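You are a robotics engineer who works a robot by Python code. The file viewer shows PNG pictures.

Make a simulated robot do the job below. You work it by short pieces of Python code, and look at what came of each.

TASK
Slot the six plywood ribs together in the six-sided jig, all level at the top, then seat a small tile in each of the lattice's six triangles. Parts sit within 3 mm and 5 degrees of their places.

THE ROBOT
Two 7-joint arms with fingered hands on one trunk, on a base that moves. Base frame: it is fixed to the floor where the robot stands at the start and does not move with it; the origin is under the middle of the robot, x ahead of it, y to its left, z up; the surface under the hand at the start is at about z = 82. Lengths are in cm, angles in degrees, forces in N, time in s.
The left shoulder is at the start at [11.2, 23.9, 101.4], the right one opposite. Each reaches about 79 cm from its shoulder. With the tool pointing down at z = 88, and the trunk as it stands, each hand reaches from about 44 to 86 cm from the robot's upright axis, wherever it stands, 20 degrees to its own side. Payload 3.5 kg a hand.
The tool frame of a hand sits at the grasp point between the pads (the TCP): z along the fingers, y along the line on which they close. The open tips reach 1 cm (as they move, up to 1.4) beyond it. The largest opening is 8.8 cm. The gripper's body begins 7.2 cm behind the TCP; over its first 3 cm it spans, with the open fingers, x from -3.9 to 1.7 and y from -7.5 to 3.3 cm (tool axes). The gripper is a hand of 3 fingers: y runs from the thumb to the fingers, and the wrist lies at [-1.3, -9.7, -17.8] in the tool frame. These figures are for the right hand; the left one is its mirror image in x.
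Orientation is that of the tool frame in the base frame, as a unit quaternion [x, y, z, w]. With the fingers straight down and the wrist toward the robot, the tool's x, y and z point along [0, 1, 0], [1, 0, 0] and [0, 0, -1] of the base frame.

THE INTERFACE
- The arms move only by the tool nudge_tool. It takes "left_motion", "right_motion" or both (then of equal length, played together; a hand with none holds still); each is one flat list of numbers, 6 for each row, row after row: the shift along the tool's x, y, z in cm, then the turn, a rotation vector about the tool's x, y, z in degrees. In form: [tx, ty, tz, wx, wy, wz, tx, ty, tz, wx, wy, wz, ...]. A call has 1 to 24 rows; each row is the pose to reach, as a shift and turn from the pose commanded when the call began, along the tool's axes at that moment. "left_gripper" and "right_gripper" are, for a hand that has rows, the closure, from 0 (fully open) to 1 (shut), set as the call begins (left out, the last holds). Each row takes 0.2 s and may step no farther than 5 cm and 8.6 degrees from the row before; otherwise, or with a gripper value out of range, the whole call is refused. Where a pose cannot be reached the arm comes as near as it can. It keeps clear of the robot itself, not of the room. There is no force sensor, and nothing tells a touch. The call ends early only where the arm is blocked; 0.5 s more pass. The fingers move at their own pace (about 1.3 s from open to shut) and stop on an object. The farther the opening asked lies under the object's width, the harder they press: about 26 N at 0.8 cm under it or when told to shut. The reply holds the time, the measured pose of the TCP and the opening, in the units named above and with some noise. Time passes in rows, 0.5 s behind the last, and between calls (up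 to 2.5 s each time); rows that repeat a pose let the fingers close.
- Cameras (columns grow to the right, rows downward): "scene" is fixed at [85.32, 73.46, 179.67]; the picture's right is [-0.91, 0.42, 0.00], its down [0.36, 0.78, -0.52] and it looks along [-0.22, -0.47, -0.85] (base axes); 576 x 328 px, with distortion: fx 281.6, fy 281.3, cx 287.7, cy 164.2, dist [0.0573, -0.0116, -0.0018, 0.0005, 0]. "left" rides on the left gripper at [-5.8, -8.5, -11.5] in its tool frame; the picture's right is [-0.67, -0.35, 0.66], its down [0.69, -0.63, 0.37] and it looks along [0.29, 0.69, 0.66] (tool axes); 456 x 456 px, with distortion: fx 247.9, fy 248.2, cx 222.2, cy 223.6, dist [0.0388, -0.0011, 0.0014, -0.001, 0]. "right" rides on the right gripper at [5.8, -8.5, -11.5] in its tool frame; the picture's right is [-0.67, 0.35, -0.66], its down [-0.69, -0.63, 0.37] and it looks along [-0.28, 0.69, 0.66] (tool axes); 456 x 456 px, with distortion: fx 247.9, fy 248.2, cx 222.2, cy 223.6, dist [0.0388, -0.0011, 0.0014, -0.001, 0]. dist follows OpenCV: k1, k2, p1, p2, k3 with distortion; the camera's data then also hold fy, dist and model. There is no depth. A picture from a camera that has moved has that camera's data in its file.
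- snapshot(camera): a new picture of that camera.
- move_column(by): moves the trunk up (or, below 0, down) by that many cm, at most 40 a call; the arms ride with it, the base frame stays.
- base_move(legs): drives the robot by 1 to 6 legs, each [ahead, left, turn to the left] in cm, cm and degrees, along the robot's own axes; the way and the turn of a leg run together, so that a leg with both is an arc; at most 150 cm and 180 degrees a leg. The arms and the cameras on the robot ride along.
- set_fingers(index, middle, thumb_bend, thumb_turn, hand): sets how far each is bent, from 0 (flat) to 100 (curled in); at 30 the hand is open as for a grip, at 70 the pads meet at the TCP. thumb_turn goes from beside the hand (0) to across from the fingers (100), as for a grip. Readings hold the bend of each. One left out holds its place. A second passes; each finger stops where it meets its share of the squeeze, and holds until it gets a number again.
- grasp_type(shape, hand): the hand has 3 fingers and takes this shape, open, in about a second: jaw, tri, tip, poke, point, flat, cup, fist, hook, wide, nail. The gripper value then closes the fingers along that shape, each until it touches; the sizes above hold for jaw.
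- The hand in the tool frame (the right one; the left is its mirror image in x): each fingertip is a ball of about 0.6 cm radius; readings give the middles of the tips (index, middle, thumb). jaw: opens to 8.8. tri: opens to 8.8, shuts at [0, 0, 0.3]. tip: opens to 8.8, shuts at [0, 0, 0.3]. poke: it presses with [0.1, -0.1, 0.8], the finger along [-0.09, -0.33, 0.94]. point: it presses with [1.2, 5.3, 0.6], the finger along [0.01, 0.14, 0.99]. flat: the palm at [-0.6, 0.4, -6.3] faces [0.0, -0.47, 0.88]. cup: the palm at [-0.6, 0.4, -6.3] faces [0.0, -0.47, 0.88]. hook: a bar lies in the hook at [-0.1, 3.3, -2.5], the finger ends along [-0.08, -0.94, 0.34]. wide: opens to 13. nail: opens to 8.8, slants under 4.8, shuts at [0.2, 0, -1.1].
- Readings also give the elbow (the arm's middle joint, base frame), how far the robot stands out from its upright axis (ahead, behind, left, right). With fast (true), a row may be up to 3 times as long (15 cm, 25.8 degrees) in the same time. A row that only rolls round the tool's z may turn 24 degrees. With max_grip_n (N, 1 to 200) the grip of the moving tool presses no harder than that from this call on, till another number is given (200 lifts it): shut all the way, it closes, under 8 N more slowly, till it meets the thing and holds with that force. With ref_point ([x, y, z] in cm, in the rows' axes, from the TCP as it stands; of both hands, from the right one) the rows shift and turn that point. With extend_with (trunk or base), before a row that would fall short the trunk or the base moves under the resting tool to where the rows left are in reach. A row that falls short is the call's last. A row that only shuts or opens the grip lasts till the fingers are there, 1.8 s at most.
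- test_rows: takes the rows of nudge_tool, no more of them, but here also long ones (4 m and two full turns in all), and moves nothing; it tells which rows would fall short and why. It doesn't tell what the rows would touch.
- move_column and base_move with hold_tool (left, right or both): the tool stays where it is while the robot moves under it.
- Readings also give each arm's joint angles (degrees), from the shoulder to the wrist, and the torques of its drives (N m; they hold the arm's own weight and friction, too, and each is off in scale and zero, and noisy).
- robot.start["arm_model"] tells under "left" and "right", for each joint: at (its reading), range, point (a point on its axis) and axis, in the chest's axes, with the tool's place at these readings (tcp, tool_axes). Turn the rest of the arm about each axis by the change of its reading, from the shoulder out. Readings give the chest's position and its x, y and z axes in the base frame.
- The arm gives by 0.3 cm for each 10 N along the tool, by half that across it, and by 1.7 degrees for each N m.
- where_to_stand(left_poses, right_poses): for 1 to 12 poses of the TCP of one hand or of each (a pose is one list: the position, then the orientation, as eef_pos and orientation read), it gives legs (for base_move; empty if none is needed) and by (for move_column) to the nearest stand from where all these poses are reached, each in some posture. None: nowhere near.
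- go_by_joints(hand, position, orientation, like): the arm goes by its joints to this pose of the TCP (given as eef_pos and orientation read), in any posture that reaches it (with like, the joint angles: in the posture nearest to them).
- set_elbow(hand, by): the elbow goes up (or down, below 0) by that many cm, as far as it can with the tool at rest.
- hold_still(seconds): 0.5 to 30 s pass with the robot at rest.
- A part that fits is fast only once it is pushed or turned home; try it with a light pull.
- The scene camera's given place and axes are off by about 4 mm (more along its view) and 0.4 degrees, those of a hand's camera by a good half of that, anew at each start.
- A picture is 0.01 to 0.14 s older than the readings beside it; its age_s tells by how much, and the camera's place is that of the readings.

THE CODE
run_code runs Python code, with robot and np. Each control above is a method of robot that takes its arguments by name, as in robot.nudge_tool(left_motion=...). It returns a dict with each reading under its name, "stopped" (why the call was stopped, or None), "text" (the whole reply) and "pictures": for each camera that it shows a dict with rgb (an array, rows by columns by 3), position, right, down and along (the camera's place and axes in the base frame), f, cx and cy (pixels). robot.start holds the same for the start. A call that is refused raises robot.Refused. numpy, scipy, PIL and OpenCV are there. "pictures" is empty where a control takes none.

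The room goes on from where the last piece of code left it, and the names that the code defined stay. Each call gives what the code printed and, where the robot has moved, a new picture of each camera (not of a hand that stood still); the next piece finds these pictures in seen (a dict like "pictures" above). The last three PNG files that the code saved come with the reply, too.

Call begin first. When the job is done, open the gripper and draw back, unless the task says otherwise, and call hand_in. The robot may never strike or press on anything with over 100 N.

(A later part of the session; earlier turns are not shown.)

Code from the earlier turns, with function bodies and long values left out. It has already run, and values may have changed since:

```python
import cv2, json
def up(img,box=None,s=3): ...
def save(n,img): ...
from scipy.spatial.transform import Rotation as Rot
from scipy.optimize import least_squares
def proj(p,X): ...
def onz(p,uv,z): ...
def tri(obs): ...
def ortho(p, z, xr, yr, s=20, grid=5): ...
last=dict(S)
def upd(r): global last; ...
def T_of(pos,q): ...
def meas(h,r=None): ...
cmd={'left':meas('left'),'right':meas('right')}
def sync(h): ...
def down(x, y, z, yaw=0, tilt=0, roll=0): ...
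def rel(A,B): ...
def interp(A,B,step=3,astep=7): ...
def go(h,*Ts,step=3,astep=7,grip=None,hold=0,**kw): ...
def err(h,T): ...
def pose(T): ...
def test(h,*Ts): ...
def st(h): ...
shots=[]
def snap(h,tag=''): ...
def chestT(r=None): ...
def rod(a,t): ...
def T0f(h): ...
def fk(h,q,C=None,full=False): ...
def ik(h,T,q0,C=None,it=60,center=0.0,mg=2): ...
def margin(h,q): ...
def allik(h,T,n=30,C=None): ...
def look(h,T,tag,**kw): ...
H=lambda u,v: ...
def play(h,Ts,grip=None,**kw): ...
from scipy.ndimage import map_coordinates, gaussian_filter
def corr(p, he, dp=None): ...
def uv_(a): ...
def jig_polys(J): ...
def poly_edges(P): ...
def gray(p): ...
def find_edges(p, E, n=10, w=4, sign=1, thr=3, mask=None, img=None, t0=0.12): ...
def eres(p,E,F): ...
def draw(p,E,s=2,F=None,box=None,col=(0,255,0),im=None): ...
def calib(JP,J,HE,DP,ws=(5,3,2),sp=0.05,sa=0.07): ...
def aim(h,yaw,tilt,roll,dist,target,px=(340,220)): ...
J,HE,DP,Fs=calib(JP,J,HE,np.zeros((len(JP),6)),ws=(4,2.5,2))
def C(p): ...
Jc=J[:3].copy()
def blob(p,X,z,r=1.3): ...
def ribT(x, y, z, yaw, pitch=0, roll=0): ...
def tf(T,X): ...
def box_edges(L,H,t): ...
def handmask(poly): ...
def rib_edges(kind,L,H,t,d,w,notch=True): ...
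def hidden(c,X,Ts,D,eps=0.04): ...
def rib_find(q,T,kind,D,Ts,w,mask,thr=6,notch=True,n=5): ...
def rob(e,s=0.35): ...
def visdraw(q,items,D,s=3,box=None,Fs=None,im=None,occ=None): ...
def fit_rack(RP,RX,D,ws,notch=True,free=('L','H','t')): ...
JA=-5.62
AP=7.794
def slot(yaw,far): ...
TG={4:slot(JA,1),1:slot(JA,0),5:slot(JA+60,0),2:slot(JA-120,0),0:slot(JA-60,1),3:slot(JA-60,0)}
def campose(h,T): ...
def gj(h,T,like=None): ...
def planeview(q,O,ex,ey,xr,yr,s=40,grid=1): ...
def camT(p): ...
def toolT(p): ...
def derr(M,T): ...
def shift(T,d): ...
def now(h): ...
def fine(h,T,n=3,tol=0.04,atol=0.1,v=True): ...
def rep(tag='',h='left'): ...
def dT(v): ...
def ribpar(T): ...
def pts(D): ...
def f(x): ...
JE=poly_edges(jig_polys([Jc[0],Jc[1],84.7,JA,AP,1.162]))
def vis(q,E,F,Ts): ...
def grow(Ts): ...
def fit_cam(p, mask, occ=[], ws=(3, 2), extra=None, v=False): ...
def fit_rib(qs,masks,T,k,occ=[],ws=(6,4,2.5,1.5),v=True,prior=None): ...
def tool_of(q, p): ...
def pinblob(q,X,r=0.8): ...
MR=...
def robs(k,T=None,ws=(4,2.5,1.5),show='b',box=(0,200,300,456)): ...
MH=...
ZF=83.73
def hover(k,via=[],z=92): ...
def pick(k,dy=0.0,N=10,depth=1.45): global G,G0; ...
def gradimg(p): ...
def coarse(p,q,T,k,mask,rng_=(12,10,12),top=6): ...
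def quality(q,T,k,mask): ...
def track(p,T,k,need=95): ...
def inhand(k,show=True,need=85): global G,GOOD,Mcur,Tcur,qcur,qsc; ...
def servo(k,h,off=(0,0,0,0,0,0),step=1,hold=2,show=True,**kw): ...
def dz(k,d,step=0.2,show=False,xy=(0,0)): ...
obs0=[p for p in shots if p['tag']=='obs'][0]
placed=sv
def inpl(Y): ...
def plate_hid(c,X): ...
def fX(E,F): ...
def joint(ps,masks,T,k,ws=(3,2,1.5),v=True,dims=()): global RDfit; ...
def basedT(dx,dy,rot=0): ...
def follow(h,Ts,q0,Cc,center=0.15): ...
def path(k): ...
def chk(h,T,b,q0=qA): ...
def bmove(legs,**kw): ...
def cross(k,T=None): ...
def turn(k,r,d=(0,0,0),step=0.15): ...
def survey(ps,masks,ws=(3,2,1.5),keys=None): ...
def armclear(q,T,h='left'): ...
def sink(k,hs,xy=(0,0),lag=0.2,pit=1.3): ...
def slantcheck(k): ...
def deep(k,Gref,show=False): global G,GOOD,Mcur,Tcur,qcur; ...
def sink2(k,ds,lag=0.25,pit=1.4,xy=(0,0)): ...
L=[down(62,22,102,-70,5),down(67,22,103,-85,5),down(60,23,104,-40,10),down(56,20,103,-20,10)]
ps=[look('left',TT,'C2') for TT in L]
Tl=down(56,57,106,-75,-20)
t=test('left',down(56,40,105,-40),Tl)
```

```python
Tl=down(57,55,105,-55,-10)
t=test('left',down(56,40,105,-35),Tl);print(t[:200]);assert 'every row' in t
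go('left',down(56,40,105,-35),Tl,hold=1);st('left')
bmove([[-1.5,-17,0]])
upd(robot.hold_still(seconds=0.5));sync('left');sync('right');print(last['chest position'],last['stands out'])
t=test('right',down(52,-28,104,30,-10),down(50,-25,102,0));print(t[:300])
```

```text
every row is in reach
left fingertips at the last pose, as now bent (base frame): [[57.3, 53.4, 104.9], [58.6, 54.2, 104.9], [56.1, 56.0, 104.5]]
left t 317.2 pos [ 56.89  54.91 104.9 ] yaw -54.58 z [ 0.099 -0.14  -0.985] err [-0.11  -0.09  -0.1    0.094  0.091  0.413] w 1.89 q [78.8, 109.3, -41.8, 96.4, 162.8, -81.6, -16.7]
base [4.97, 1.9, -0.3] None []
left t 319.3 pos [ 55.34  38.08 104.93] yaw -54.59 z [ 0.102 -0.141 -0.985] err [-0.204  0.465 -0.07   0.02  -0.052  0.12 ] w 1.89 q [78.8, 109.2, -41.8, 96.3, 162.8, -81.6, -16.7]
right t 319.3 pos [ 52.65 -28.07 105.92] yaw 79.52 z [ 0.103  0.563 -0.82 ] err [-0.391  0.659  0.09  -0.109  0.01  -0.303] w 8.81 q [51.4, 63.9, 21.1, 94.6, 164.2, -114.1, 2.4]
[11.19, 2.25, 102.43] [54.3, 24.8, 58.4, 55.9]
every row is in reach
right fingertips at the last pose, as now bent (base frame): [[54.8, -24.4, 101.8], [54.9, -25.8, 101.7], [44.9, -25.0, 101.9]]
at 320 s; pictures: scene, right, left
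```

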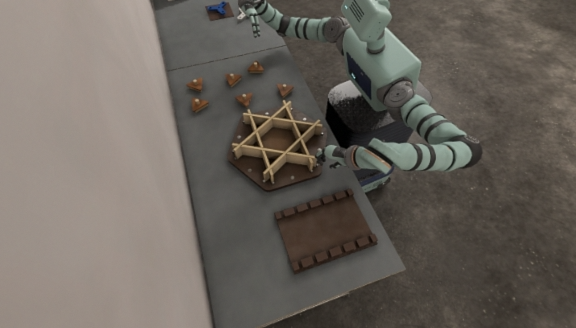

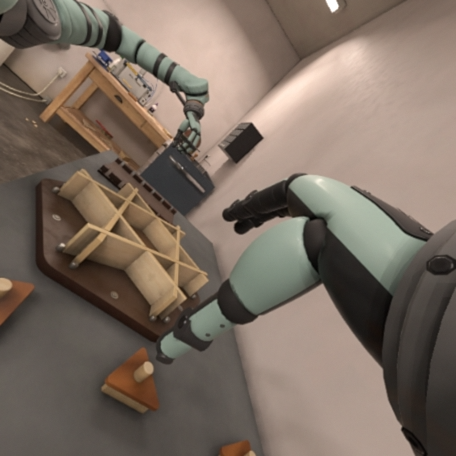

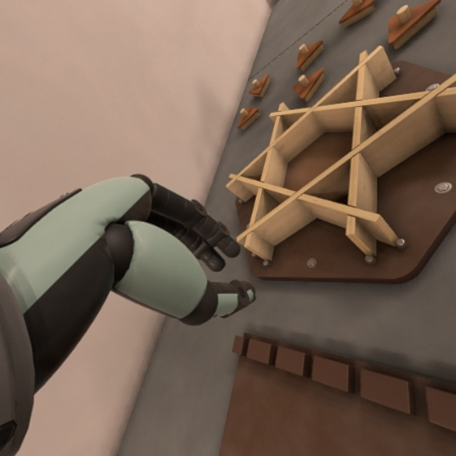

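```python
Lc=[60.4,11,88]
L=[aim('right',75,0,0,33,Lc,(105,220)),aim('right',50,20,0,35,Lc,(105,220)),aim('right',45,-15,0,36,Lc,(105,220)),aim('right',20,0,20,35,Lc,(105,220)),aim('right',10,10,-10,35,Lc,(105,220))]
for T in L: print(T[:3,3])
t=test('right',*L);print(t[:300]);assert 'every row' in t
RC=[look('right',TT,'latt') for TT in L]
save('b.png',np.vstack([np.hstack([p['rgb'] for p in RC[:3]]),np.hstack([p['rgb'] for p in RC[3:]]+[RC[0]['rgb']*0])]))
```

```text
[ 65.21    1.827 105.345]
[ 64.839   5.263 108.877]
[ 55.584  -3.889 104.934]
[ 56.84   -4.333 103.515]
[ 56.132   6.525 109.219]
every row is in reach
right fingertips at the last pose, as now bent (base frame): [[60.6, 7.9, 108.2], [61.0, 6.5, 108.3], [51.1, 5.7, 110.1]]
right t 323.0 pos [ 65.06   1.83 105.43] yaw 75.07 z [ 0.002  0.002 -1.   ] err [-0.15   0.003  0.085  0.099 -0.129  0.068] w 8.81 q [106.4, 33.1, -33.2, 67.3, 125.5, -113.6, 19.4]
right t 325.5 pos [ 64.65   5.22 109.  ] yaw 49.99 z [-0.216 -0.261 -0.941] err [-0.189 -0.043  0.123  0.081 -0.2    0.022] w 8.81 q [128.2, 20.3, -50.1, 37.2, 130.6, -128.7, 43.8]
right t 328.2 pos [ 55.5   -3.85 104.87] yaw 45.05 z [ 0.183  0.182 -0.966] err [-0.084  0.039 -0.064 -0.067  0.015  0.04 ] w 8.81 q [90.3, 55.7, -27.3, 119.9, 106.5, -99.4, 64.7]
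right t 329.8 pos [ 56.71  -4.24 103.56] yaw 20.06 z [-0.114  0.322 -0.94 ] err [-0.13   0.093  0.045  0.06  -0.22   0.062] w 8.81 q [95.5, 59.1, -36.5, 112.3, 114.5, -100.6, 91.5]
right t 331.9 pos [ 56.1    6.55 109.28] yaw 10.02 z [-0.135 -0.2   -0.97 ] err [-0.032  0.025  0.061  0.02  -0.208  0.02 ] w 8.81 q [135.2, 32.3, -67.4, 78.6, 135.3, -130.3, 107.8]
at 332 s; pictures: scene, right, b.png
```

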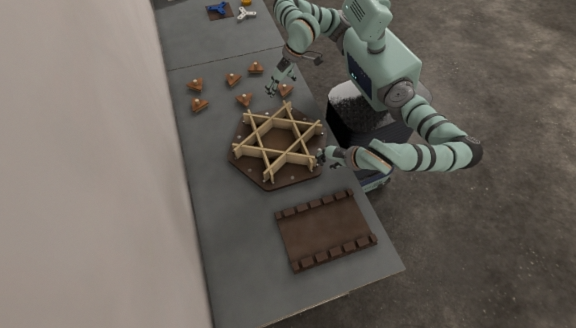

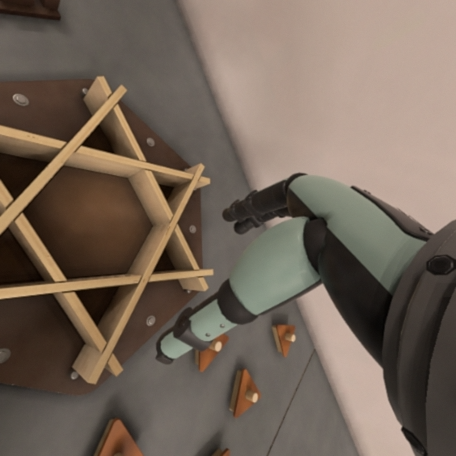

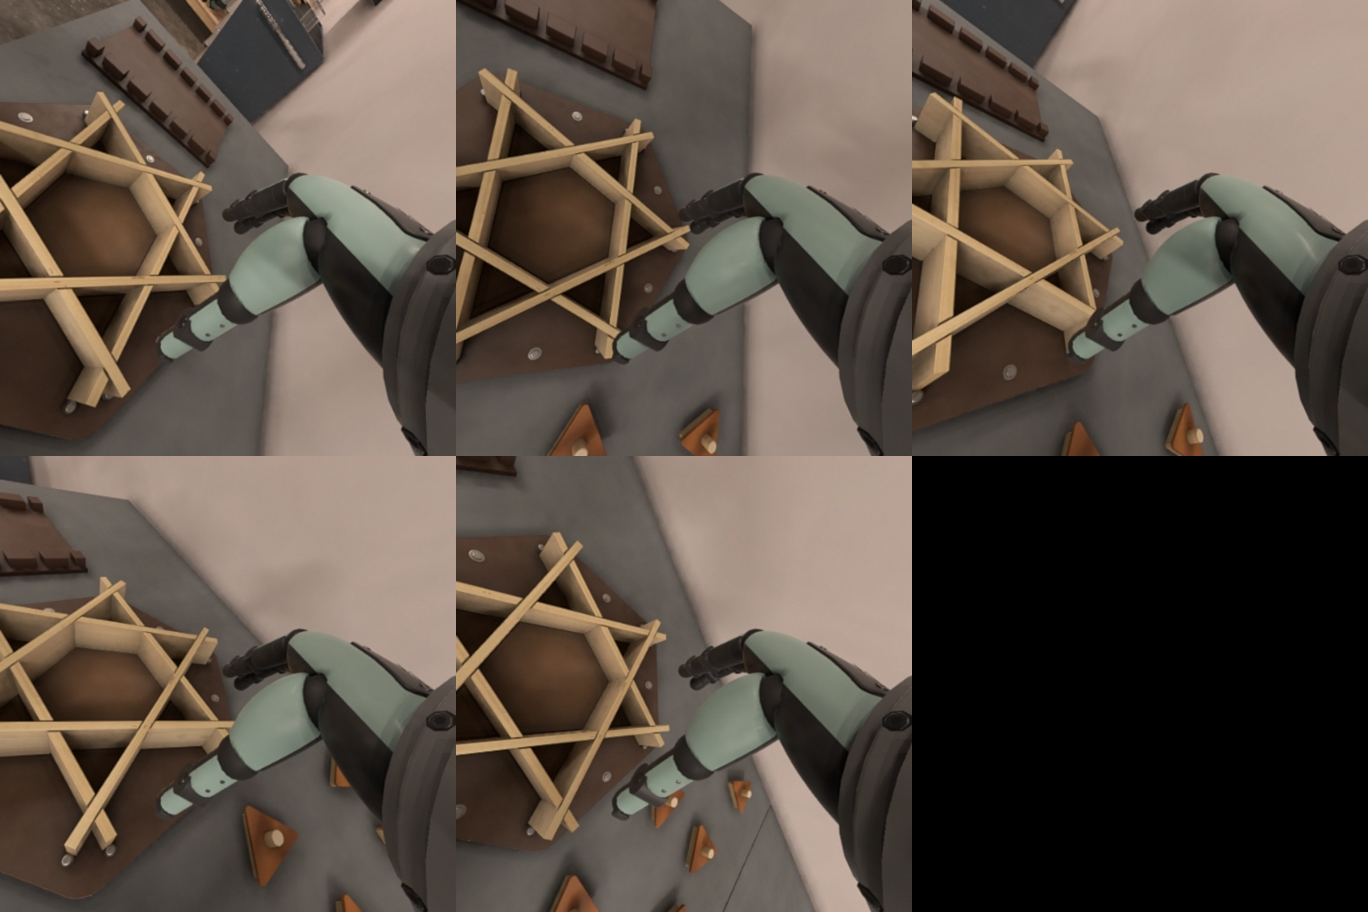

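```python
def latt_edges():
    # top edges between the crossings, plus the ribs' ends
    E=[]
    for k,T in placed.items():
        e=[]
        for y in(-.45,.45):
            for x0,x1 in((-12.4,-9),(-9,-5.6),(-3.4,0),(0,3.4),(5.6,9),(9,12.4),(-16.5,-14.7),(14.7,16.5)): e.append(((x0,y,0),(x1,y,0)))
        for x in(-16.515,16.515):
            e.append(((x,-.45,0),(x,.45,0)))
            for y in(-.45,.45): e.append(((x,y,0),(x,y,-5)))
        E.append(tf(T,np.array(e)))
    return np.concatenate(E)
LE=latt_edges()
def lfind(q,w,mask,occf=None):
    F=vis(q,LE,find_edges(q,LE,n=5,w=w,sign=0,thr=5,mask=mask,t0=0.15),list(placed.values()))
    if occf is not None and len(F): F=F[~occf(q['position'],fX(LE,F))]
    return F
old=[p for p in shots if p['cam']=='right' and p['tag']=='jig']+[obs0]
PP=RC+old;dps=np.zeros((len(PP),6));he=HE['right'].copy()
for p in PP:gray(p)
for w in(3,2,1.5):
    FF=[lfind(corr(p,he,dp),w,MR) if p['tag']=='latt' else find_edges(corr(p,he,dp),JE,w=w,mask=MR) for p,dp in zip(PP,dps)]
    def f(x):
        r=[x[:6]/.3,x[6:]/0.07]
        for j,p in enumerate(PP): r.append(0.5*rob(eres(corr(p,x[:6],x[6+6*j:12+6*j]),LE if p['tag']=='latt' else JE,FF[j])))
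        return np.concatenate(r)
    o=least_squares(f,np.r_[he,dps.ravel()]);he=o.x[:6];dps=o.x[6:].reshape(-1,6)
print(HE['right'],he,np.sqrt(np.diag(np.linalg.inv(o.jac.T@o.jac)))[:6]);print(dps);HE['right']=he
keep=dict(placed)
survey(RC+ps,[MR]*5+[MH]*4,ws=(2,1.5));placed=keep
L=[down(46,-22,101,10),down(56,-30,99,15),down(68,-31,99,10),down(58,-42,100,20),down(44,-42,100,15)]
t=test('right',down(52,-8,106,10),*L);print(t[:300]);assert 'every row' in t
go('right',down(52,-8,106,10))
TP=[look('right',TT,'tiles') for TT in L]
save('b.png',np.vstack([np.hstack([p['rgb'] for p in TP[:3]]),np.hstack([p['rgb'] for p in TP[3:]]+[RC[0]['rgb']*0])]))
```

```text
[ 0.054  0.145 -0.32  -0.062 -0.09   0.052] [ 0.114  0.1   -0.282 -0.177 -0.149 -0.022] [0.036 0.037 0.029 0.044 0.046 0.036]
[[ 0.151  0.031  0.006  0.005 -0.05  -0.044]
 [-0.015 -0.037  0.013  0.019  0.024  0.057]
 [ 0.039  0.021 -0.052 -0.056  0.005 -0.072]
 [-0.035  0.048  0.015  0.024  0.033 -0.01 ]
 [ 0.022  0.124 -0.014  0.042 -0.027  0.055]
 [-0.04  -0.002  0.008  0.012  0.003  0.017]
 [-0.005  0.052  0.08   0.053 -0.052  0.003]
 [ 0.062 -0.037 -0.054 -0.063 -0.005 -0.035]]
[[0, 464], [0, 451], [0, 508], [0, 486], [0, 489], [0, 481], [0, 472], [0, 500], [0, 453]]
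[[ 0.137 -0.012 -0.017 -0.026 -0.066 -0.07 ]
 [-0.013 -0.081 -0.011 -0.015  0.011  0.053]
 [ 0.044 -0.043 -0.06  -0.079  0.012 -0.091]
 [-0.033 -0.025  0.033 -0.026  0.031  0.004]
 [ 0.044  0.064 -0.03   0.016 -0.014  0.038]
 [-0.092  0.059  0.049  0.063 -0.028 -0.011]
 [-0.027  0.146  0.004  0.027  0.006 -0.053]
 [-0.082  0.06   0.091  0.012  0.012  0.009]
 [ 0.023 -0.169 -0.059 -0.02   0.042  0.   ]]
4 [ 0.061 -0.007  0.015  0.368 -0.085 -0.112]
1 [ 0.097  0.012  0.034 -0.063  0.003 -0.051]
5 [-0.004 -0.056  0.02  -0.022  0.027  0.064]
2 [-0.068  0.029  0.006 -0.094 -0.036  0.104]
0 [ 0.03   0.067  0.023 -0.487 -0.002  0.132]
3 [-0.     0.092  0.018 -0.076 -0.071 -0.029]
every row is in reach
right fingertips at the last pose, as now bent (base frame): [[48.6, -40.2, 99.8], [49.0, -41.5, 99.7], [39.2, -43.3, 99.8]]
right t 335.8 pos [ 45.88 -22.02 101.14] yaw 10.30 z [ 0.001  0.002 -1.   ] err [-0.12  -0.02   0.14   0.088 -0.074  0.301] w 8.81 q [94.9, 106.4, -38.1, 139.6, 127.4, -93.0, 82.9]
right t 337.8 pos [ 56.03 -30.19  98.82] yaw 15.27 z [-0.001 -0.002 -1.   ] err [ 0.03  -0.19  -0.18  -0.091  0.07   0.275] w 8.81 q [83.1, 105.2, -44.0, 117.6, 119.4, -77.9, 48.3]
right t 339.7 pos [ 68.06 -30.86  98.83] yaw 10.23 z [-0.002  0.001 -1.   ] err [ 0.06   0.14  -0.17   0.074  0.088  0.227] w 8.81 q [90.7, 81.8, -47.2, 90.4, 110.5, -89.2, 47.9]
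right t 342.1 pos [ 58.15 -41.99  99.92] yaw 20.11 z [-0.001 -0.002 -1.   ] err [ 0.15   0.01  -0.08  -0.094  0.066  0.11 ] w 8.81 q [72.1, 109.3, -40.4, 94.7, 135.8, -76.4, 12.6]
right t 344.0 pos [ 43.98 -41.99  99.95] yaw 15.27 z [ 0.001  0.002 -1.   ] err [-0.02   0.01  -0.05   0.091 -0.07   0.275] w 8.81 q [85.3, 141.5, -63.3, 121.2, 145.8, -62.2, 3.6]
at 344 s; pictures: scene, right, b.png
```

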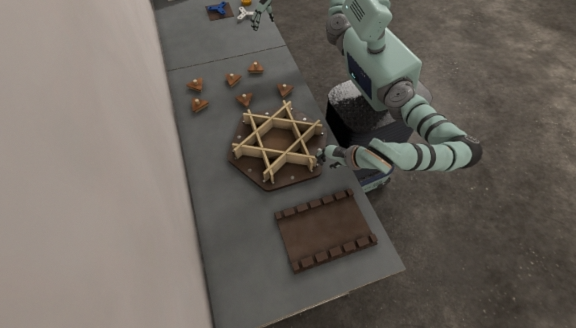

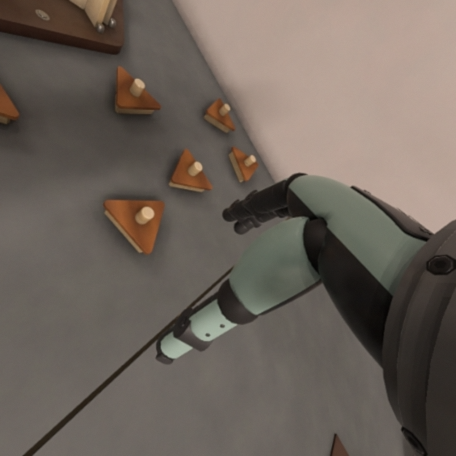

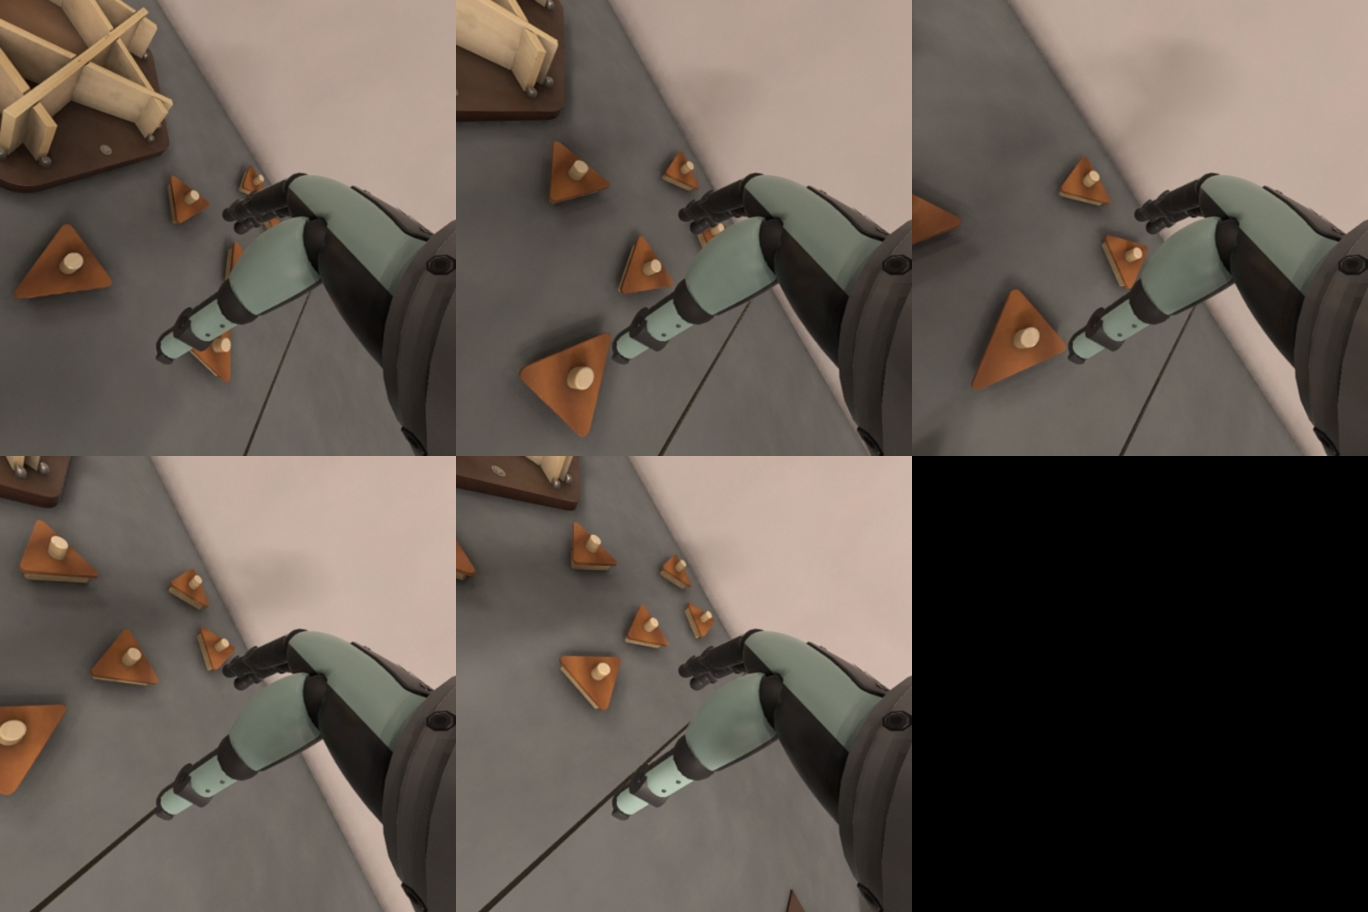

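```python
Q=[C(p) for p in TP]
kn={'b':[(0,192,197),(1,124,168),(3,59,89),(4,139,86)],'c':[(1,233,166),(2,181,178),(3,195,125),(4,226,109)],'d':[(1,200,267),(2,115,338),(3,133,200),(4,197,168)],'e':[(2,223,255),(3,222,189),(4,252,159)],'f':[(0,223,345),(1,126,377),(3,12,275),(4,147,214)]}
KN={}
for n,ob in kn.items():
    X,e=tri([(Q[i],(u,v)) for i,u,v in ob]);KN[n]=X;print(n,X,np.abs(e).max())
zk=np.mean([v[2] for v in KN.values()]);KN['a']=onz(Q[0],[(72,263)],zk)[0];print(KN['a'])
c3=[p for p in shots if p['tag']=='obs' and p['cam']=='right']
save('a.png',np.hstack([up(TP[3]['rgb'],(10,50,110,140),7),up(TP[4]['rgb'],(90,180,190,270),7)]))
save('b.png',np.hstack([ortho(Q[1],zk-2,(KN['f'][0]-6,KN['f'][0]+6),(KN['f'][1]-6,KN['f'][1]+6),55,1),ortho(Q[0],zk-2,(KN['a'][0]-6,KN['a'][0]+6),(KN['a'][1]-6,KN['a'][1]+6),55,1)]))
```

```text
b [ 64.573 -18.025  85.81 ] 1.1
c [ 84.125 -23.885  86.022] 1.3
d [ 65.245 -32.798  85.94 ] 1.6
e [ 81.403 -35.865  86.117] 0.8
f [ 52.224 -35.427  85.875] 0.7
[ 45.436 -16.177  85.953]
at 344 s; pictures: a.png, b.png
```

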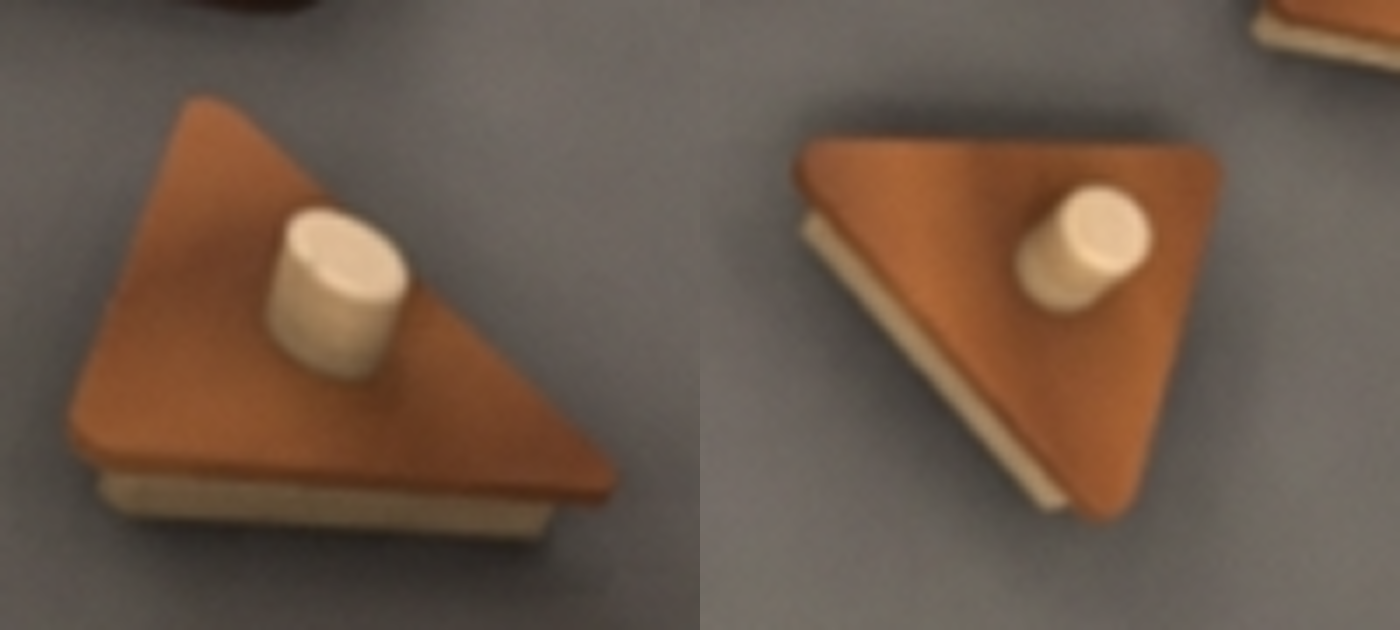

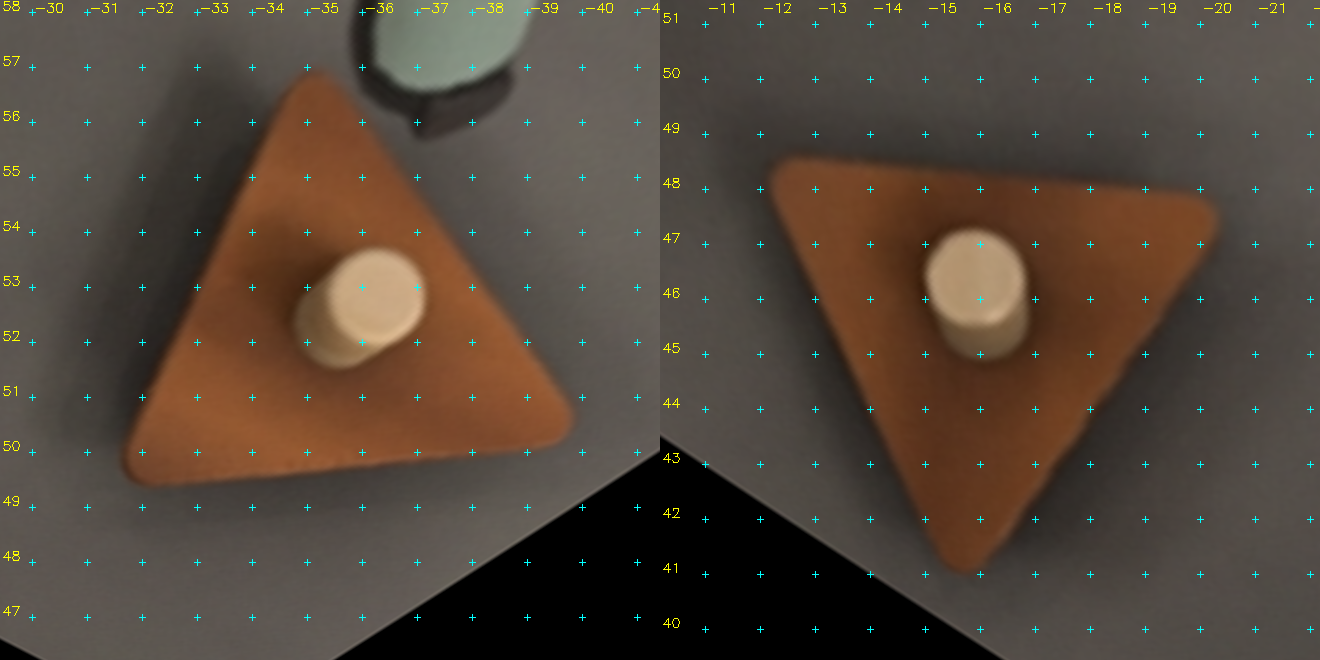

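```python
def rgbf(p):
    if 'f3' not in p: p['f3']=[gaussian_filter(p['rgb'][...,c].astype(float),0.6) for c in range(3)]
    return p['f3']
def cedges(q,E,n=4,w=3,thr=6,mask=None,t0=0.12):
    ch=rgbf(q);ts=np.linspace(t0,1-t0,n);X=E[:,None,0]+(E[:,None,1]-E[:,None,0])*ts[None,:,None]
    dirs=E[:,1]-E[:,0];dirs/=np.linalg.norm(dirs,axis=1,keepdims=True)
    u=proj(q,X);tg=proj(q,X+0.05*dirs[:,None])-u;tg/=np.linalg.norm(tg,axis=-1,keepdims=True)+1e-12
    I,Tt=np.meshgrid(np.arange(len(E)),ts,indexing='ij');u=u.reshape(-1,2);tg=tg.reshape(-1,2);I=I.ravel();Tt=Tt.ravel()
    ok=(u>w+2).all(1)&(u<453-w).all(1);u,tg,I,Tt=u[ok],tg[ok],I[ok],Tt[ok]
    if mask is not None: ok=~mask[u[:,1].astype(int),u[:,0].astype(int)];u,tg,I,Tt=u[ok],tg[ok],I[ok],Tt[ok]
    if len(u)==0:return np.zeros((0,7))
    nr=np.stack([tg[:,1],-tg[:,0]],-1);ss=np.arange(-w-.5,w+.51,.25)
    pts=u[:,None,None]+ss[None,:,None,None]*nr[:,None,None]+np.array([-1,0,1])[None,None,:,None]*tg[:,None,None]
    pr=np.stack([map_coordinates(c,[pts[...,1],pts[...,0]],order=1).mean(-1) for c in ch],-1)
    d=np.linalg.norm(pr[:,4:]-pr[:,:-4],axis=-1);s2=ss[2:-2];out=[]
    for i in range(len(u)):
        k=np.argmax(d[i])
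        if d[i,k]<thr or k==0 or k==d.shape[1]-1:continue
        a,b=max(0,k-4),k+5;ww=np.clip(d[i,a:b]-.6*d[i,k],0,None);s=(ww*s2[a:b]).sum()/ww.sum()
        out.append((I[i],Tt[i],*(u[i]+s*nr[i]),*nr[i],d[i,k]))
    return np.array(out).reshape(-1,7)
TD=dict(rc=2.5,tc=0.4,rb=2.05,hb=1.95,rk=0.8,hk=2.0)
def tile_edges(rc,tc,rb,hb,rk,hk):
    E=[]
    for r,z,m in((rc,0,.85),(rc,-tc,.85),(rb,-hb,.6)):
        for j in range(3):
            n=uv_(60+120*j);t=uv_(150+120*j);hl=r*np.sqrt(3)-m;q=np.linspace(-hl,hl,5)
            E+=[(n*r+t*q[i]+[0,0,z],n*r+t*q[i+1]+[0,0,z]) for i in range(4)]
    for z in(hk,0):
        for j in range(12):
            n=uv_(30*j);t=uv_(30*j+90);E.append((n*rk-t*.08+[0,0,z],n*rk+t*.08+[0,0,z]))
    return np.array(E)
def convex_hid(o,X,N,dd):
    v=X-o;den=v@N.T;num=dd-N@o;den[np.abs(den)<1e-9]=1e-9;t=num/den
    tn=np.where(den<0,t,-1e9).max(1);tx=np.where(den>0,t,1e9).min(1);return (tn<tx)&(tn<1)&(tx>0)
def tile_hid(c,X,T,D=None,e=0.03):
    D=D or TD;Ti=np.linalg.inv(T);o=tf(Ti,c);Y=tf(Ti,X);Z=[[0,0,1.],[0,0,-1.]]
    N3=np.array([uv_(60+120*j) for j in range(3)]+[uv_(120*j) for j in range(3)]+Z);N12=np.array([uv_(30*j) for j in range(12)]+Z)
    return convex_hid(o,Y,N3,np.r_[[D['rc']]*3,[2*D['rc']-.45]*3,0,D['tc']]-e)|convex_hid(o,Y,N3,np.r_[[D['rb']]*3,[2*D['rb']-.3]*3,0,D['hb']]-e)|convex_hid(o,Y,N12,np.r_[[D['rk']]*12,D['hk'],0]-e)
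def tileT(x,y,z,a):
    T=np.eye(4);T[:3,:3]=Rot.from_euler('z',a,degrees=True).as_matrix();T[:3,3]=[x,y,z];return T
def tpar(T): return np.r_[T[:3,3],Rot.from_matrix(T[:3,:3]).as_euler('ZYX',degrees=True)]
def tfind(q,T,D,w,mask,occ=None,lower=True):
    E=tf(T,tile_edges(**D));F=cedges(q,E,n=3,w=w,mask=mask,t0=0.17)
    if len(F)==0:return F
    X=fX(E,F);ok=~tile_hid(q['position'],X,T,D)
    if occ is not None: ok&=~occ(q['position'],X)
    # where the cap's side is seen, its top edge is faint: leave it out when the two edges are near each other in the picture
    i=F[:,0].astype(int);gap=np.abs(((proj(q,X-T[:3,2]*D['tc'])-proj(q,X))*F[:,4:6]).sum(1))
    side=~tile_hid(q['position'],X-T[:3,2]*D['tc'],T,D)
    ok&=~((i<12)&side&(gap<w+1.5))
    if not lower: ok&=~((i>=24)&(i<36))
    return F[ok]
def tdraw(q,Ts,s=4,box=None,im=None,occ=None):
    if im is None: im=np.ascontiguousarray(up(q['rgb'],None,s))
    for T in Ts:
        E=tf(T,tile_edges(**TD));X=(E[:,None,0]+(E[:,None,1]-E[:,None,0])*np.linspace(0,1,5)[None,:,None]).reshape(-1,3)
        ok=~tile_hid(q['position'],X,T)
        if occ is not None: ok&=~occ(q['position'],X)
        for u in proj(q,X[ok]):
            if np.abs(u).max()<2000: cv2.circle(im,tuple(np.round(((u+.5)*s-.5)*16).astype(int)),14,(0,255,255),-1,cv2.LINE_AA,4)
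    return im if box is None else im[box[1]*s:box[3]*s,box[0]*s:box[2]*s]
for p in TP: rgbf(p)
Q=[C(p) for p in TP];TL={}
for n,X in KN.items():
    best=[]
    for a in np.arange(0,120,2.):
        T=tileT(X[0],X[1],83.95,a);E=tf(T,tile_edges(**TD))[:12];best.append(sum(cedges(q,E,n=2,w=2,mask=MR,thr=15)[:,6].sum() for q in Q))
    TL[n]=np.array([X[0],X[1],2.*np.argmax(best)])
names=sorted(TL);zc=83.95;dps=np.zeros((5,6));keys=list(TD)
for w in(4,3,2,1.5):
    QQ=[corr(p,HE['right'],dp) for p,dp in zip(TP,dps)]
    FF=[[tfind(q,tileT(*TL[n][:2],zc,TL[n][2]),TD,w,MR) for n in names] for q in QQ]
    def f(x):
        D=dict(zip(keys,x[19:25]));E0=tile_edges(**D);r=[x[25:]/0.07]
        Es=[tf(tileT(x[3*i],x[3*i+1],x[18],x[3*i+2]),E0) for i in range(6)]
        for j,p in enumerate(TP):
            q=corr(p,HE['right'],x[25+6*j:31+6*j]);r+=[0.5*rob(eres(q,E,F)) for E,F in zip(Es,FF[j]) if len(F)]
        return np.concatenate(r)
    o=least_squares(f,np.r_[np.ravel([TL[n] for n in names]),zc,[TD[k] for k in keys],dps.ravel()],max_nfev=15);x=o.x
    TL={n:x[3*i:3*i+3] for i,n in enumerate(names)};zc=x[18];TD=dict(zip(keys,x[19:25]));dps=x[25:].reshape(-1,6)
print(TL,zc,TD)
TS={n:tileT(*TL[n][:2],zc,TL[n][2]) for n in names}
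save('a.png',tdraw(QQ[3],TS.values(),5,(0,50,250,290)))
```

```text
{'a': array([ 45.562, -16.071,  54.789]), 'b': array([ 64.559, -17.978,  82.7  ]), 'c': array([ 84.449, -23.724,  47.703]), 'd': array([ 65.286, -32.654,  59.374]), 'e': array([ 81.873, -35.772, 101.557]), 'f': array([ 52.234, -35.412,   5.856])} 84.42474986320639 {'rc': np.float64(2.510654686025315), 'tc': np.float64(1.5237848777760636), 'rb': np.float64(2.1308589847220274), 'hb': np.float64(2.0301176242035965), 'rk': np.float64(0.7792625306101241), 'hk': np.float64(1.8819615684909006)}
at 344 s; pictures: a.png
```

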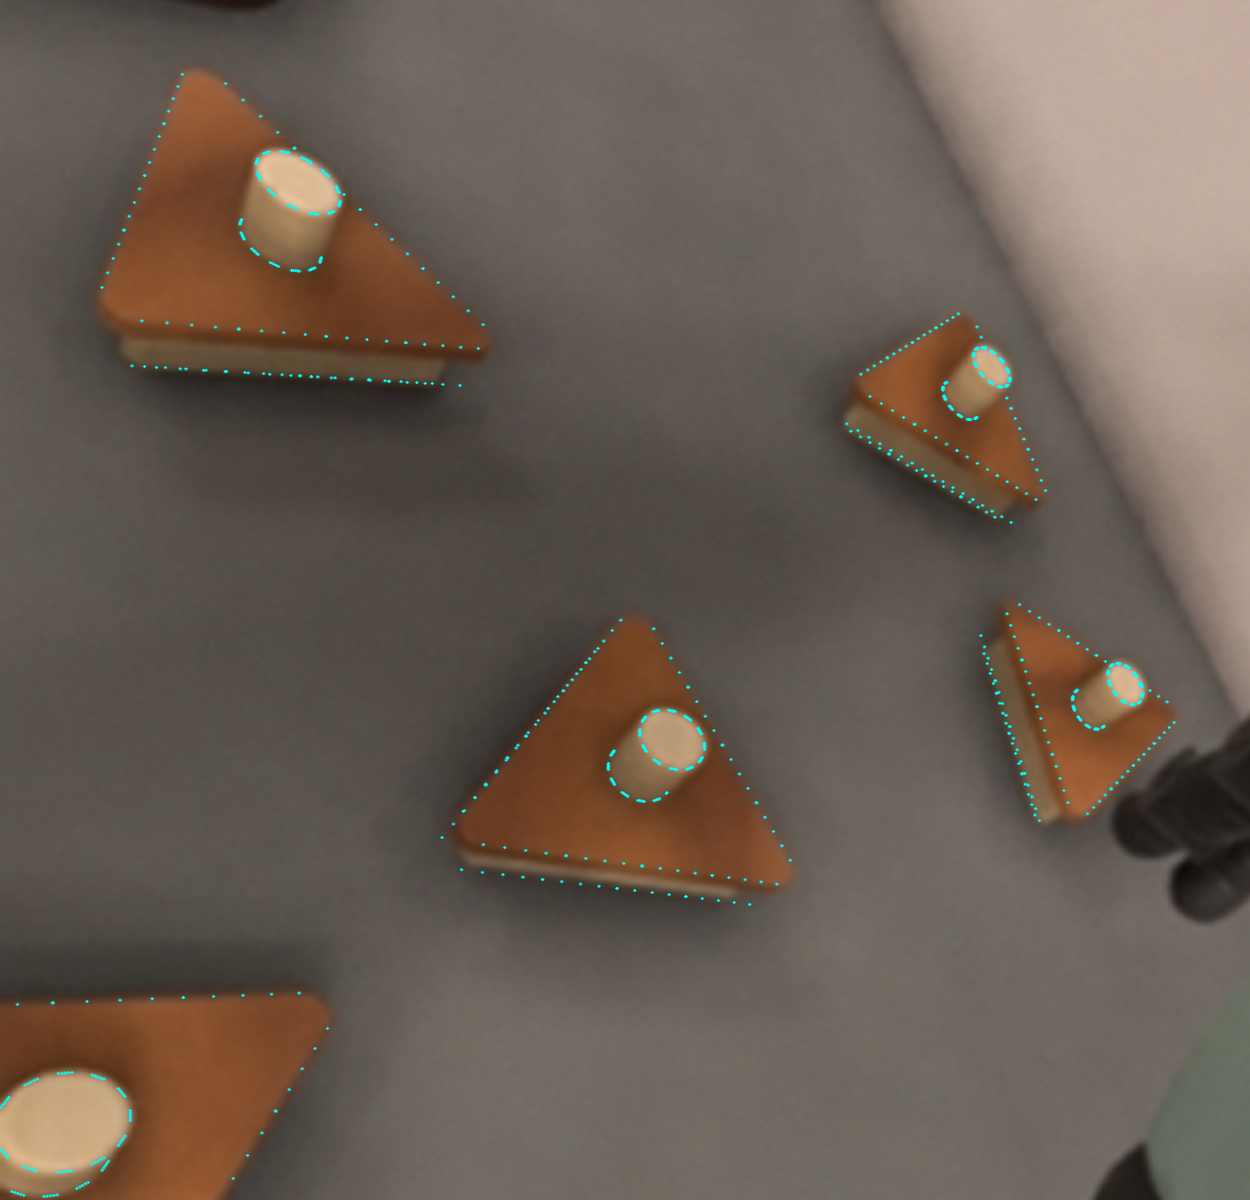

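```python
TD=dict(rc=2.5,tc=0.45,rb=2.02,hb=2.3,rk=0.79,hk=1.85)
for w in(1.5,1.5,1.25):
    QQ=[corr(p,HE['right'],dp) for p,dp in zip(TP,dps)]
    FF=[[tfind(q,tileT(*TL[n][:2],zc,TL[n][2]),TD,w,MR) for n in names] for q in QQ]
    o=least_squares(f,np.r_[np.ravel([TL[n] for n in names]),zc,[TD[k] for k in keys],dps.ravel()],max_nfev=15);x=o.x
    TL={n:x[3*i:3*i+3] for i,n in enumerate(names)};zc=x[18];TD=dict(zip(keys,x[19:25]));dps=x[25:].reshape(-1,6)
print(TL,zc,TD)
TS={n:tileT(*TL[n][:2],zc,TL[n][2]) for n in names}
save('a.png',tdraw(QQ[3],TS.values(),5,(0,50,250,290)))
```

```text
{'a': array([ 45.579, -16.062,  54.809]), 'b': array([ 64.599, -17.974,  82.689]), 'c': array([ 84.533, -23.704,  47.977]), 'd': array([ 65.311, -32.679,  59.193]), 'e': array([ 81.955, -35.799, 101.519]), 'f': array([ 52.246, -35.425,   5.731])} 84.42022598787995 {'rc': np.float64(2.500807986705969), 'tc': np.float64(0.6381751149305083), 'rb': np.float64(2.0897779731852104), 'hb': np.float64(2.135575903325592), 'rk': np.float64(0.7819991931277904), 'hk': np.float64(1.843658830962107)}
at 344 s; pictures: a.png
```

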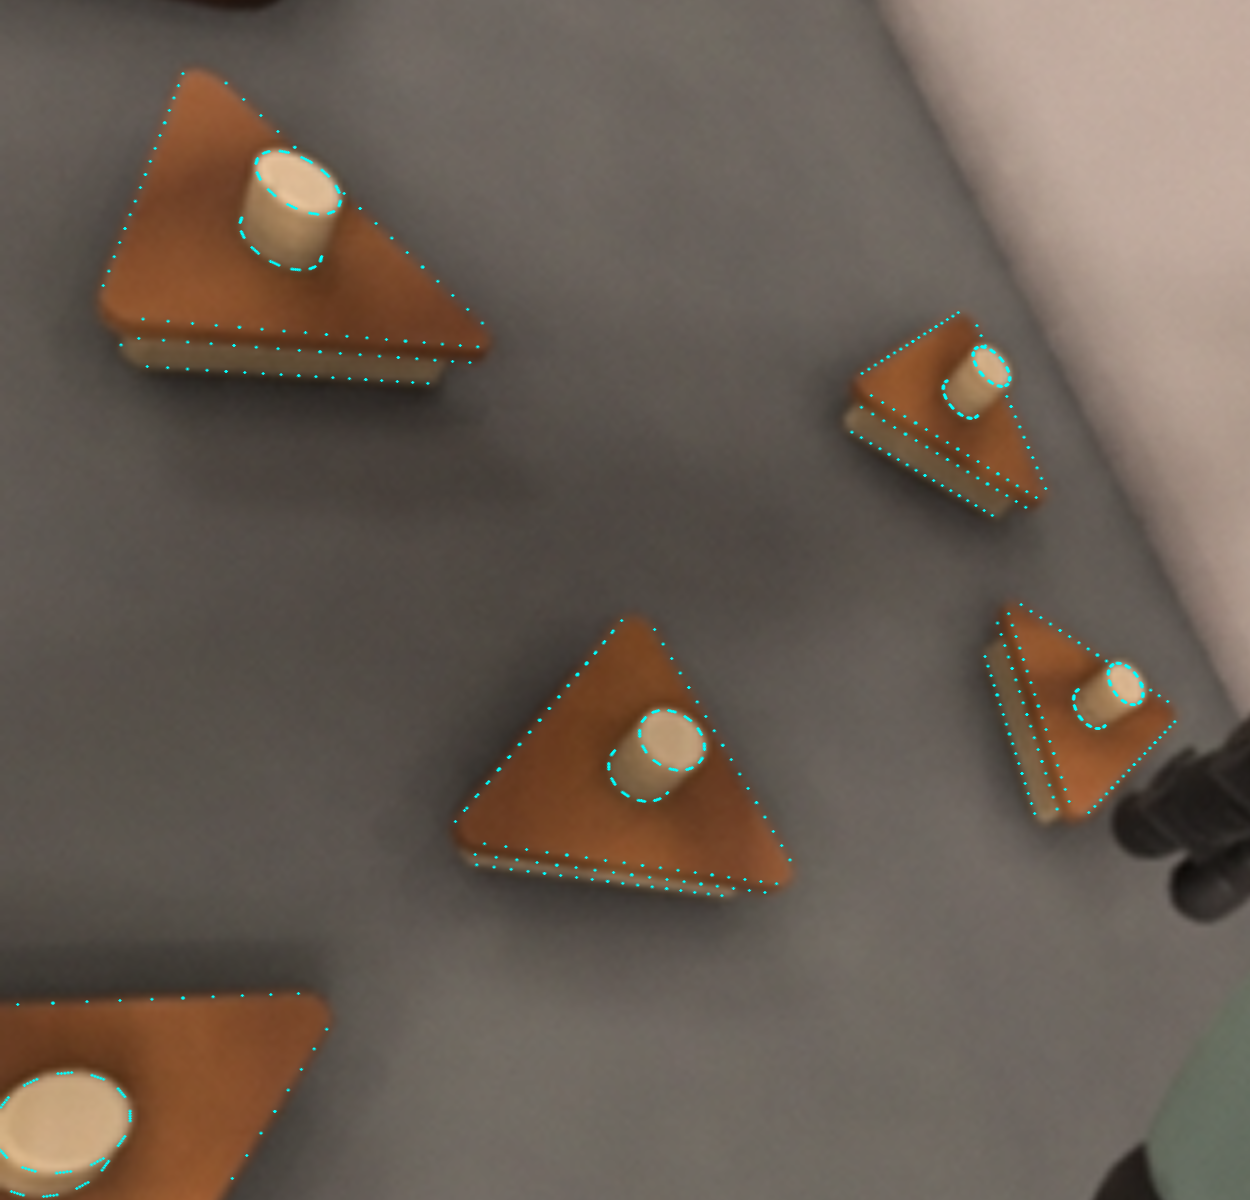

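```python
TD=dict(rc=2.5,tc=0.6,rb=2.09,hb=2.12,rk=0.79,hk=1.83)
ZT=ZF+6+0.02+0.6
HOLE={k:tileT(*(Jc+uv_(JA+60*k)*AP*4/3)[:2],ZT,JA+60*k) for k in range(6)}
print('wall',onz(Q[2],[(100,0),(170,105),(235,195)],82))
def grasp_pose(n,yaw,z):
    T=down(0,0,0,yaw);T[:3,3]=np.r_[TL[n][:2],z]-T[:3,:3]@np.array([-0.15,0.05,0]);return T
def dyaw(n,k): return (JA+60*k-TL[n][2]+60)%120-60
PLAN=[('d',1,45),('b',2,15),('e',0,15),('c',5,15),('a',3,35),('f',4,35)]
go('right',down(55,-35,98,20),grip=0.6)
for n,k,y in PLAN:
    c=HOLE[k][:3,3];y2=y+dyaw(n,k)
    print(n,k,round(y2,1),test('right',grasp_pose(n,y,92),grasp_pose(n,y,85.7),grasp_pose(n,y,92),down((c[0]+TL[n][0])/2,-12,97,(y+y2)/2),down(c[0],c[1],96,y2),down(c[0],c[1],91.6,y2))[:230].split('\n')[0])
```

```text
wall [[ 99.518   8.3    82.   ]
 [ 98.034 -11.498  82.   ]
 [ 97.834 -31.686  82.   ]]
d 1 40.2 every row is in reach
b 2 46.7 every row is in reach
e 0 27.9 every row is in reach
c 5 21.4 every row is in reach
a 3 34.6 right hand would fall short: row 5, 6 (row 5: joint 2 at its end (1 is at the shoulder); short by 15.6 cm and 0.0 degrees; another posture of the arm reaches the last pose; with extend_with the robot looks for a place from which t
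f 4 23.6 every row is in reach
at 345 s; pictures: scene, right
```

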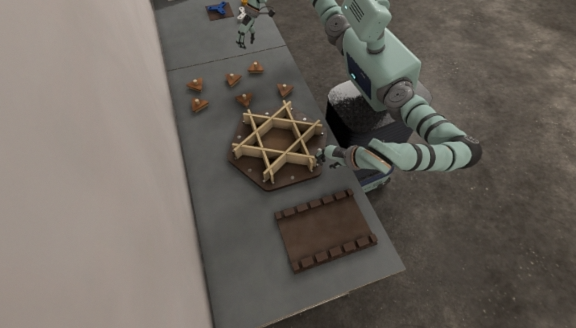

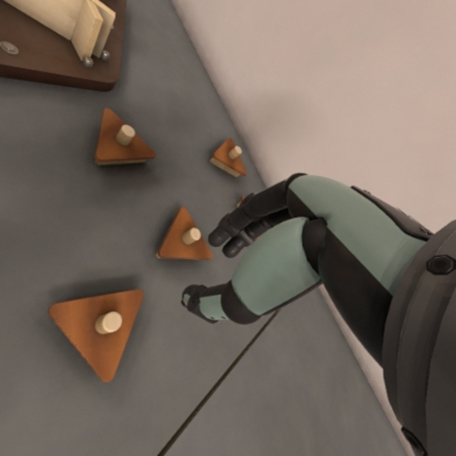

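```python
MRH=handmask([[(205,228),(235,205),(300,168),(380,182),(456,215),(456,456),(400,456),(380,375),(322,288),(250,330),(205,326),(176,305),(182,282),(226,277),(232,262),(208,252)]])
def fit_tile(q,T,mask,ws=(4,3,2,1.5),sig=(1,1,1,5,5,10),occ=None,lower=True,piv=None):
    T0=T.copy();E0=tile_edges(**TD)
    for w in ws:
        F=tfind(q,T,TD,w,mask,occ,lower)
        def f(x):
            Tn=T@dT(x);d=rel(T0,Tn)
            if piv is not None: d[:3]=tf(Tn,piv)-tf(T0,piv)
            return np.r_[0.5*rob(eres(q,tf(Tn,E0),F),max(.35,w/4)),d/np.array(sig)]
        o=least_squares(f,np.zeros(6));T=T@dT(o.x)
    e=np.abs(eres(q,tf(T,E0),F));return T,int((e<0.4).sum()),len(e),np.sqrt(np.diag(np.linalg.inv(o.jac.T@o.jac)))
def thover(n,y,via=[]):
    global Tt,Mt
    L=via+[grasp_pose(n,y,93),grasp_pose(n,y,89.0)]
    t=test('right',*L)
    if 'every row' not in t: print(t);raise RuntimeError('reach')
    go('right',*L,grip=0.6,hold=2);st('right');p=now('right');rgbf(p);q=C(p);Mt=toolT(p)
    Tt,g,m,sd=fit_tile(q,TS[n],MRH,sig=(1,1,.1,.1,.1,5));print(tpar(Tt),tpar(TS[n]),g,m,sd,'tool err',derr(Mt,cmd['right']))
    u=proj(q,Tt[None,:3,3])[0].astype(int);save('a.png',tdraw(q,[Tt],4,(max(0,u[0]-110),max(0,u[1]-110),u[0]+110,u[1]+110)))
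thover('d',45)
```

```text
right t 347.5 pos [ 65.04 -32.65  88.95] yaw 45.08 z [ 0.003  0.003 -1.   ] err [-0.129 -0.042 -0.05   0.168 -0.194  0.078] w 3.49 q [76.2, 86.3, -51.0, 88.1, 130.4, -70.5, -8.4]
[ 65.263 -32.457  84.497  59.385   0.      0.015] [ 65.311 -32.679  84.42   59.193   0.      0.   ] 70 84 [0.024 0.029 0.056 0.099 0.098 0.333] tool err [-0.202  0.078  0.007  0.262 -0.28   0.166]
at 347 s; pictures: scene, right, a.png
```

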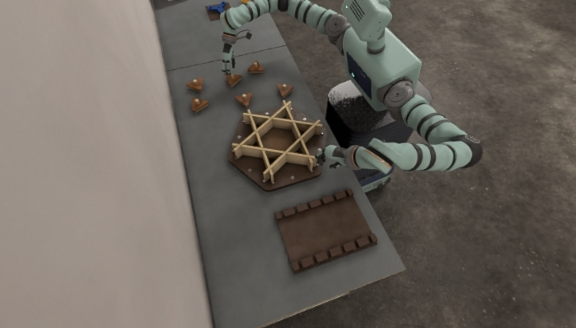

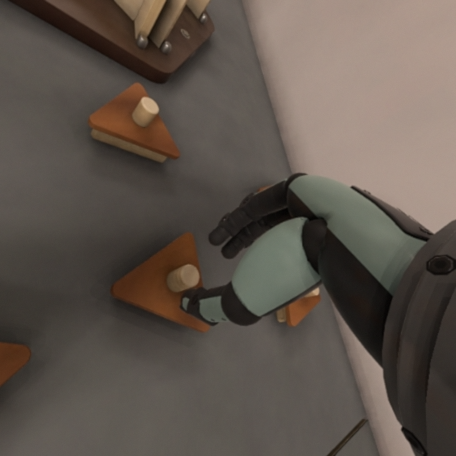

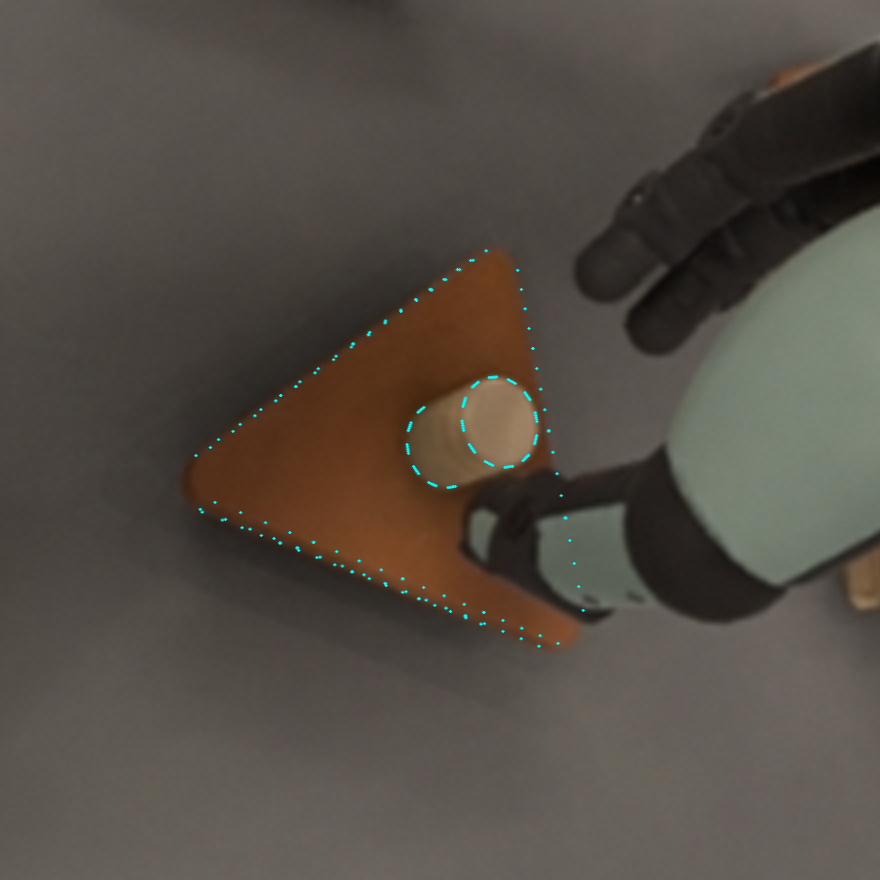

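```python
MRC=handmask([[(207,240),(235,212),(300,168),(380,182),(456,215),(456,456),(400,456),(380,375),(322,288),(250,325),(210,314),(184,298),(188,272),(224,268),(228,262),(208,256)]])
def tpick(n,N=8):
    global Gt,Gt0
    want=np.array([-0.15,0.05,1.3]);d=Tt[:3,3]-tf(Mt,want)
    go('right',shift(cmd['right'],[d[0],d[1],-1.0]),step=0.7)
    go('right',shift(cmd['right'],[0,0,d[2]+1.0]),step=0.6,hold=1)
    p=now('right');rgbf(p);M=toolT(p);T,g,m,sd=fit_tile(C(p),Tt,MRH,sig=(1,1,.1,.1,.1,5));Gt0=np.linalg.inv(M)@T;print('tile in tool',Gt0[:3,3],g,m)
    go('right',cmd['right'],grip=1.0,hold=6,max_grip_n=N);print(last['right_width'],last['right_fingertips'])
    p1=now('right')
    go('right',shift(cmd['right'],[0,0,2.5]),step=0.7,hold=2);print(last['right_width'],last['right_fingertips'])
    p=now('right');rgbf(p);M=toolT(p);T,g,m,sd=fit_tile(C(p),M@Gt0,MRC,ws=(8,6,4,3,2,1.5),sig=(.3,.3,.2,8,8,10));Gt=np.linalg.inv(M)@T
    print('in hand',Gt[:3,3],rel(Gt0,Gt),g,m,sd)
    save('a.png',np.hstack([up(p1['rgb'],(90,190,290,380),4),tdraw(C(p),[T],4,(90,190,290,380))]))
tpick('d')
```

```text
tile in tool [-0.097 -0.156  1.161] 39 54
0.82 [[0.48, 0.84, 0.28], [-0.95, 0.8, 0.28], [0.01, -1.35, 0.3]]
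0.82 [[0.48, 0.84, 0.28], [-0.95, 0.8, 0.28], [0.01, -1.35, 0.3]]
in hand [-0.089 -0.103  1.1  ] [ 0.053 -0.005  0.061 -0.472  0.533 -1.476] 52 53 [0.042 0.042 0.11  0.96  0.541 0.346]
at 354 s; pictures: scene, right, a.png
```

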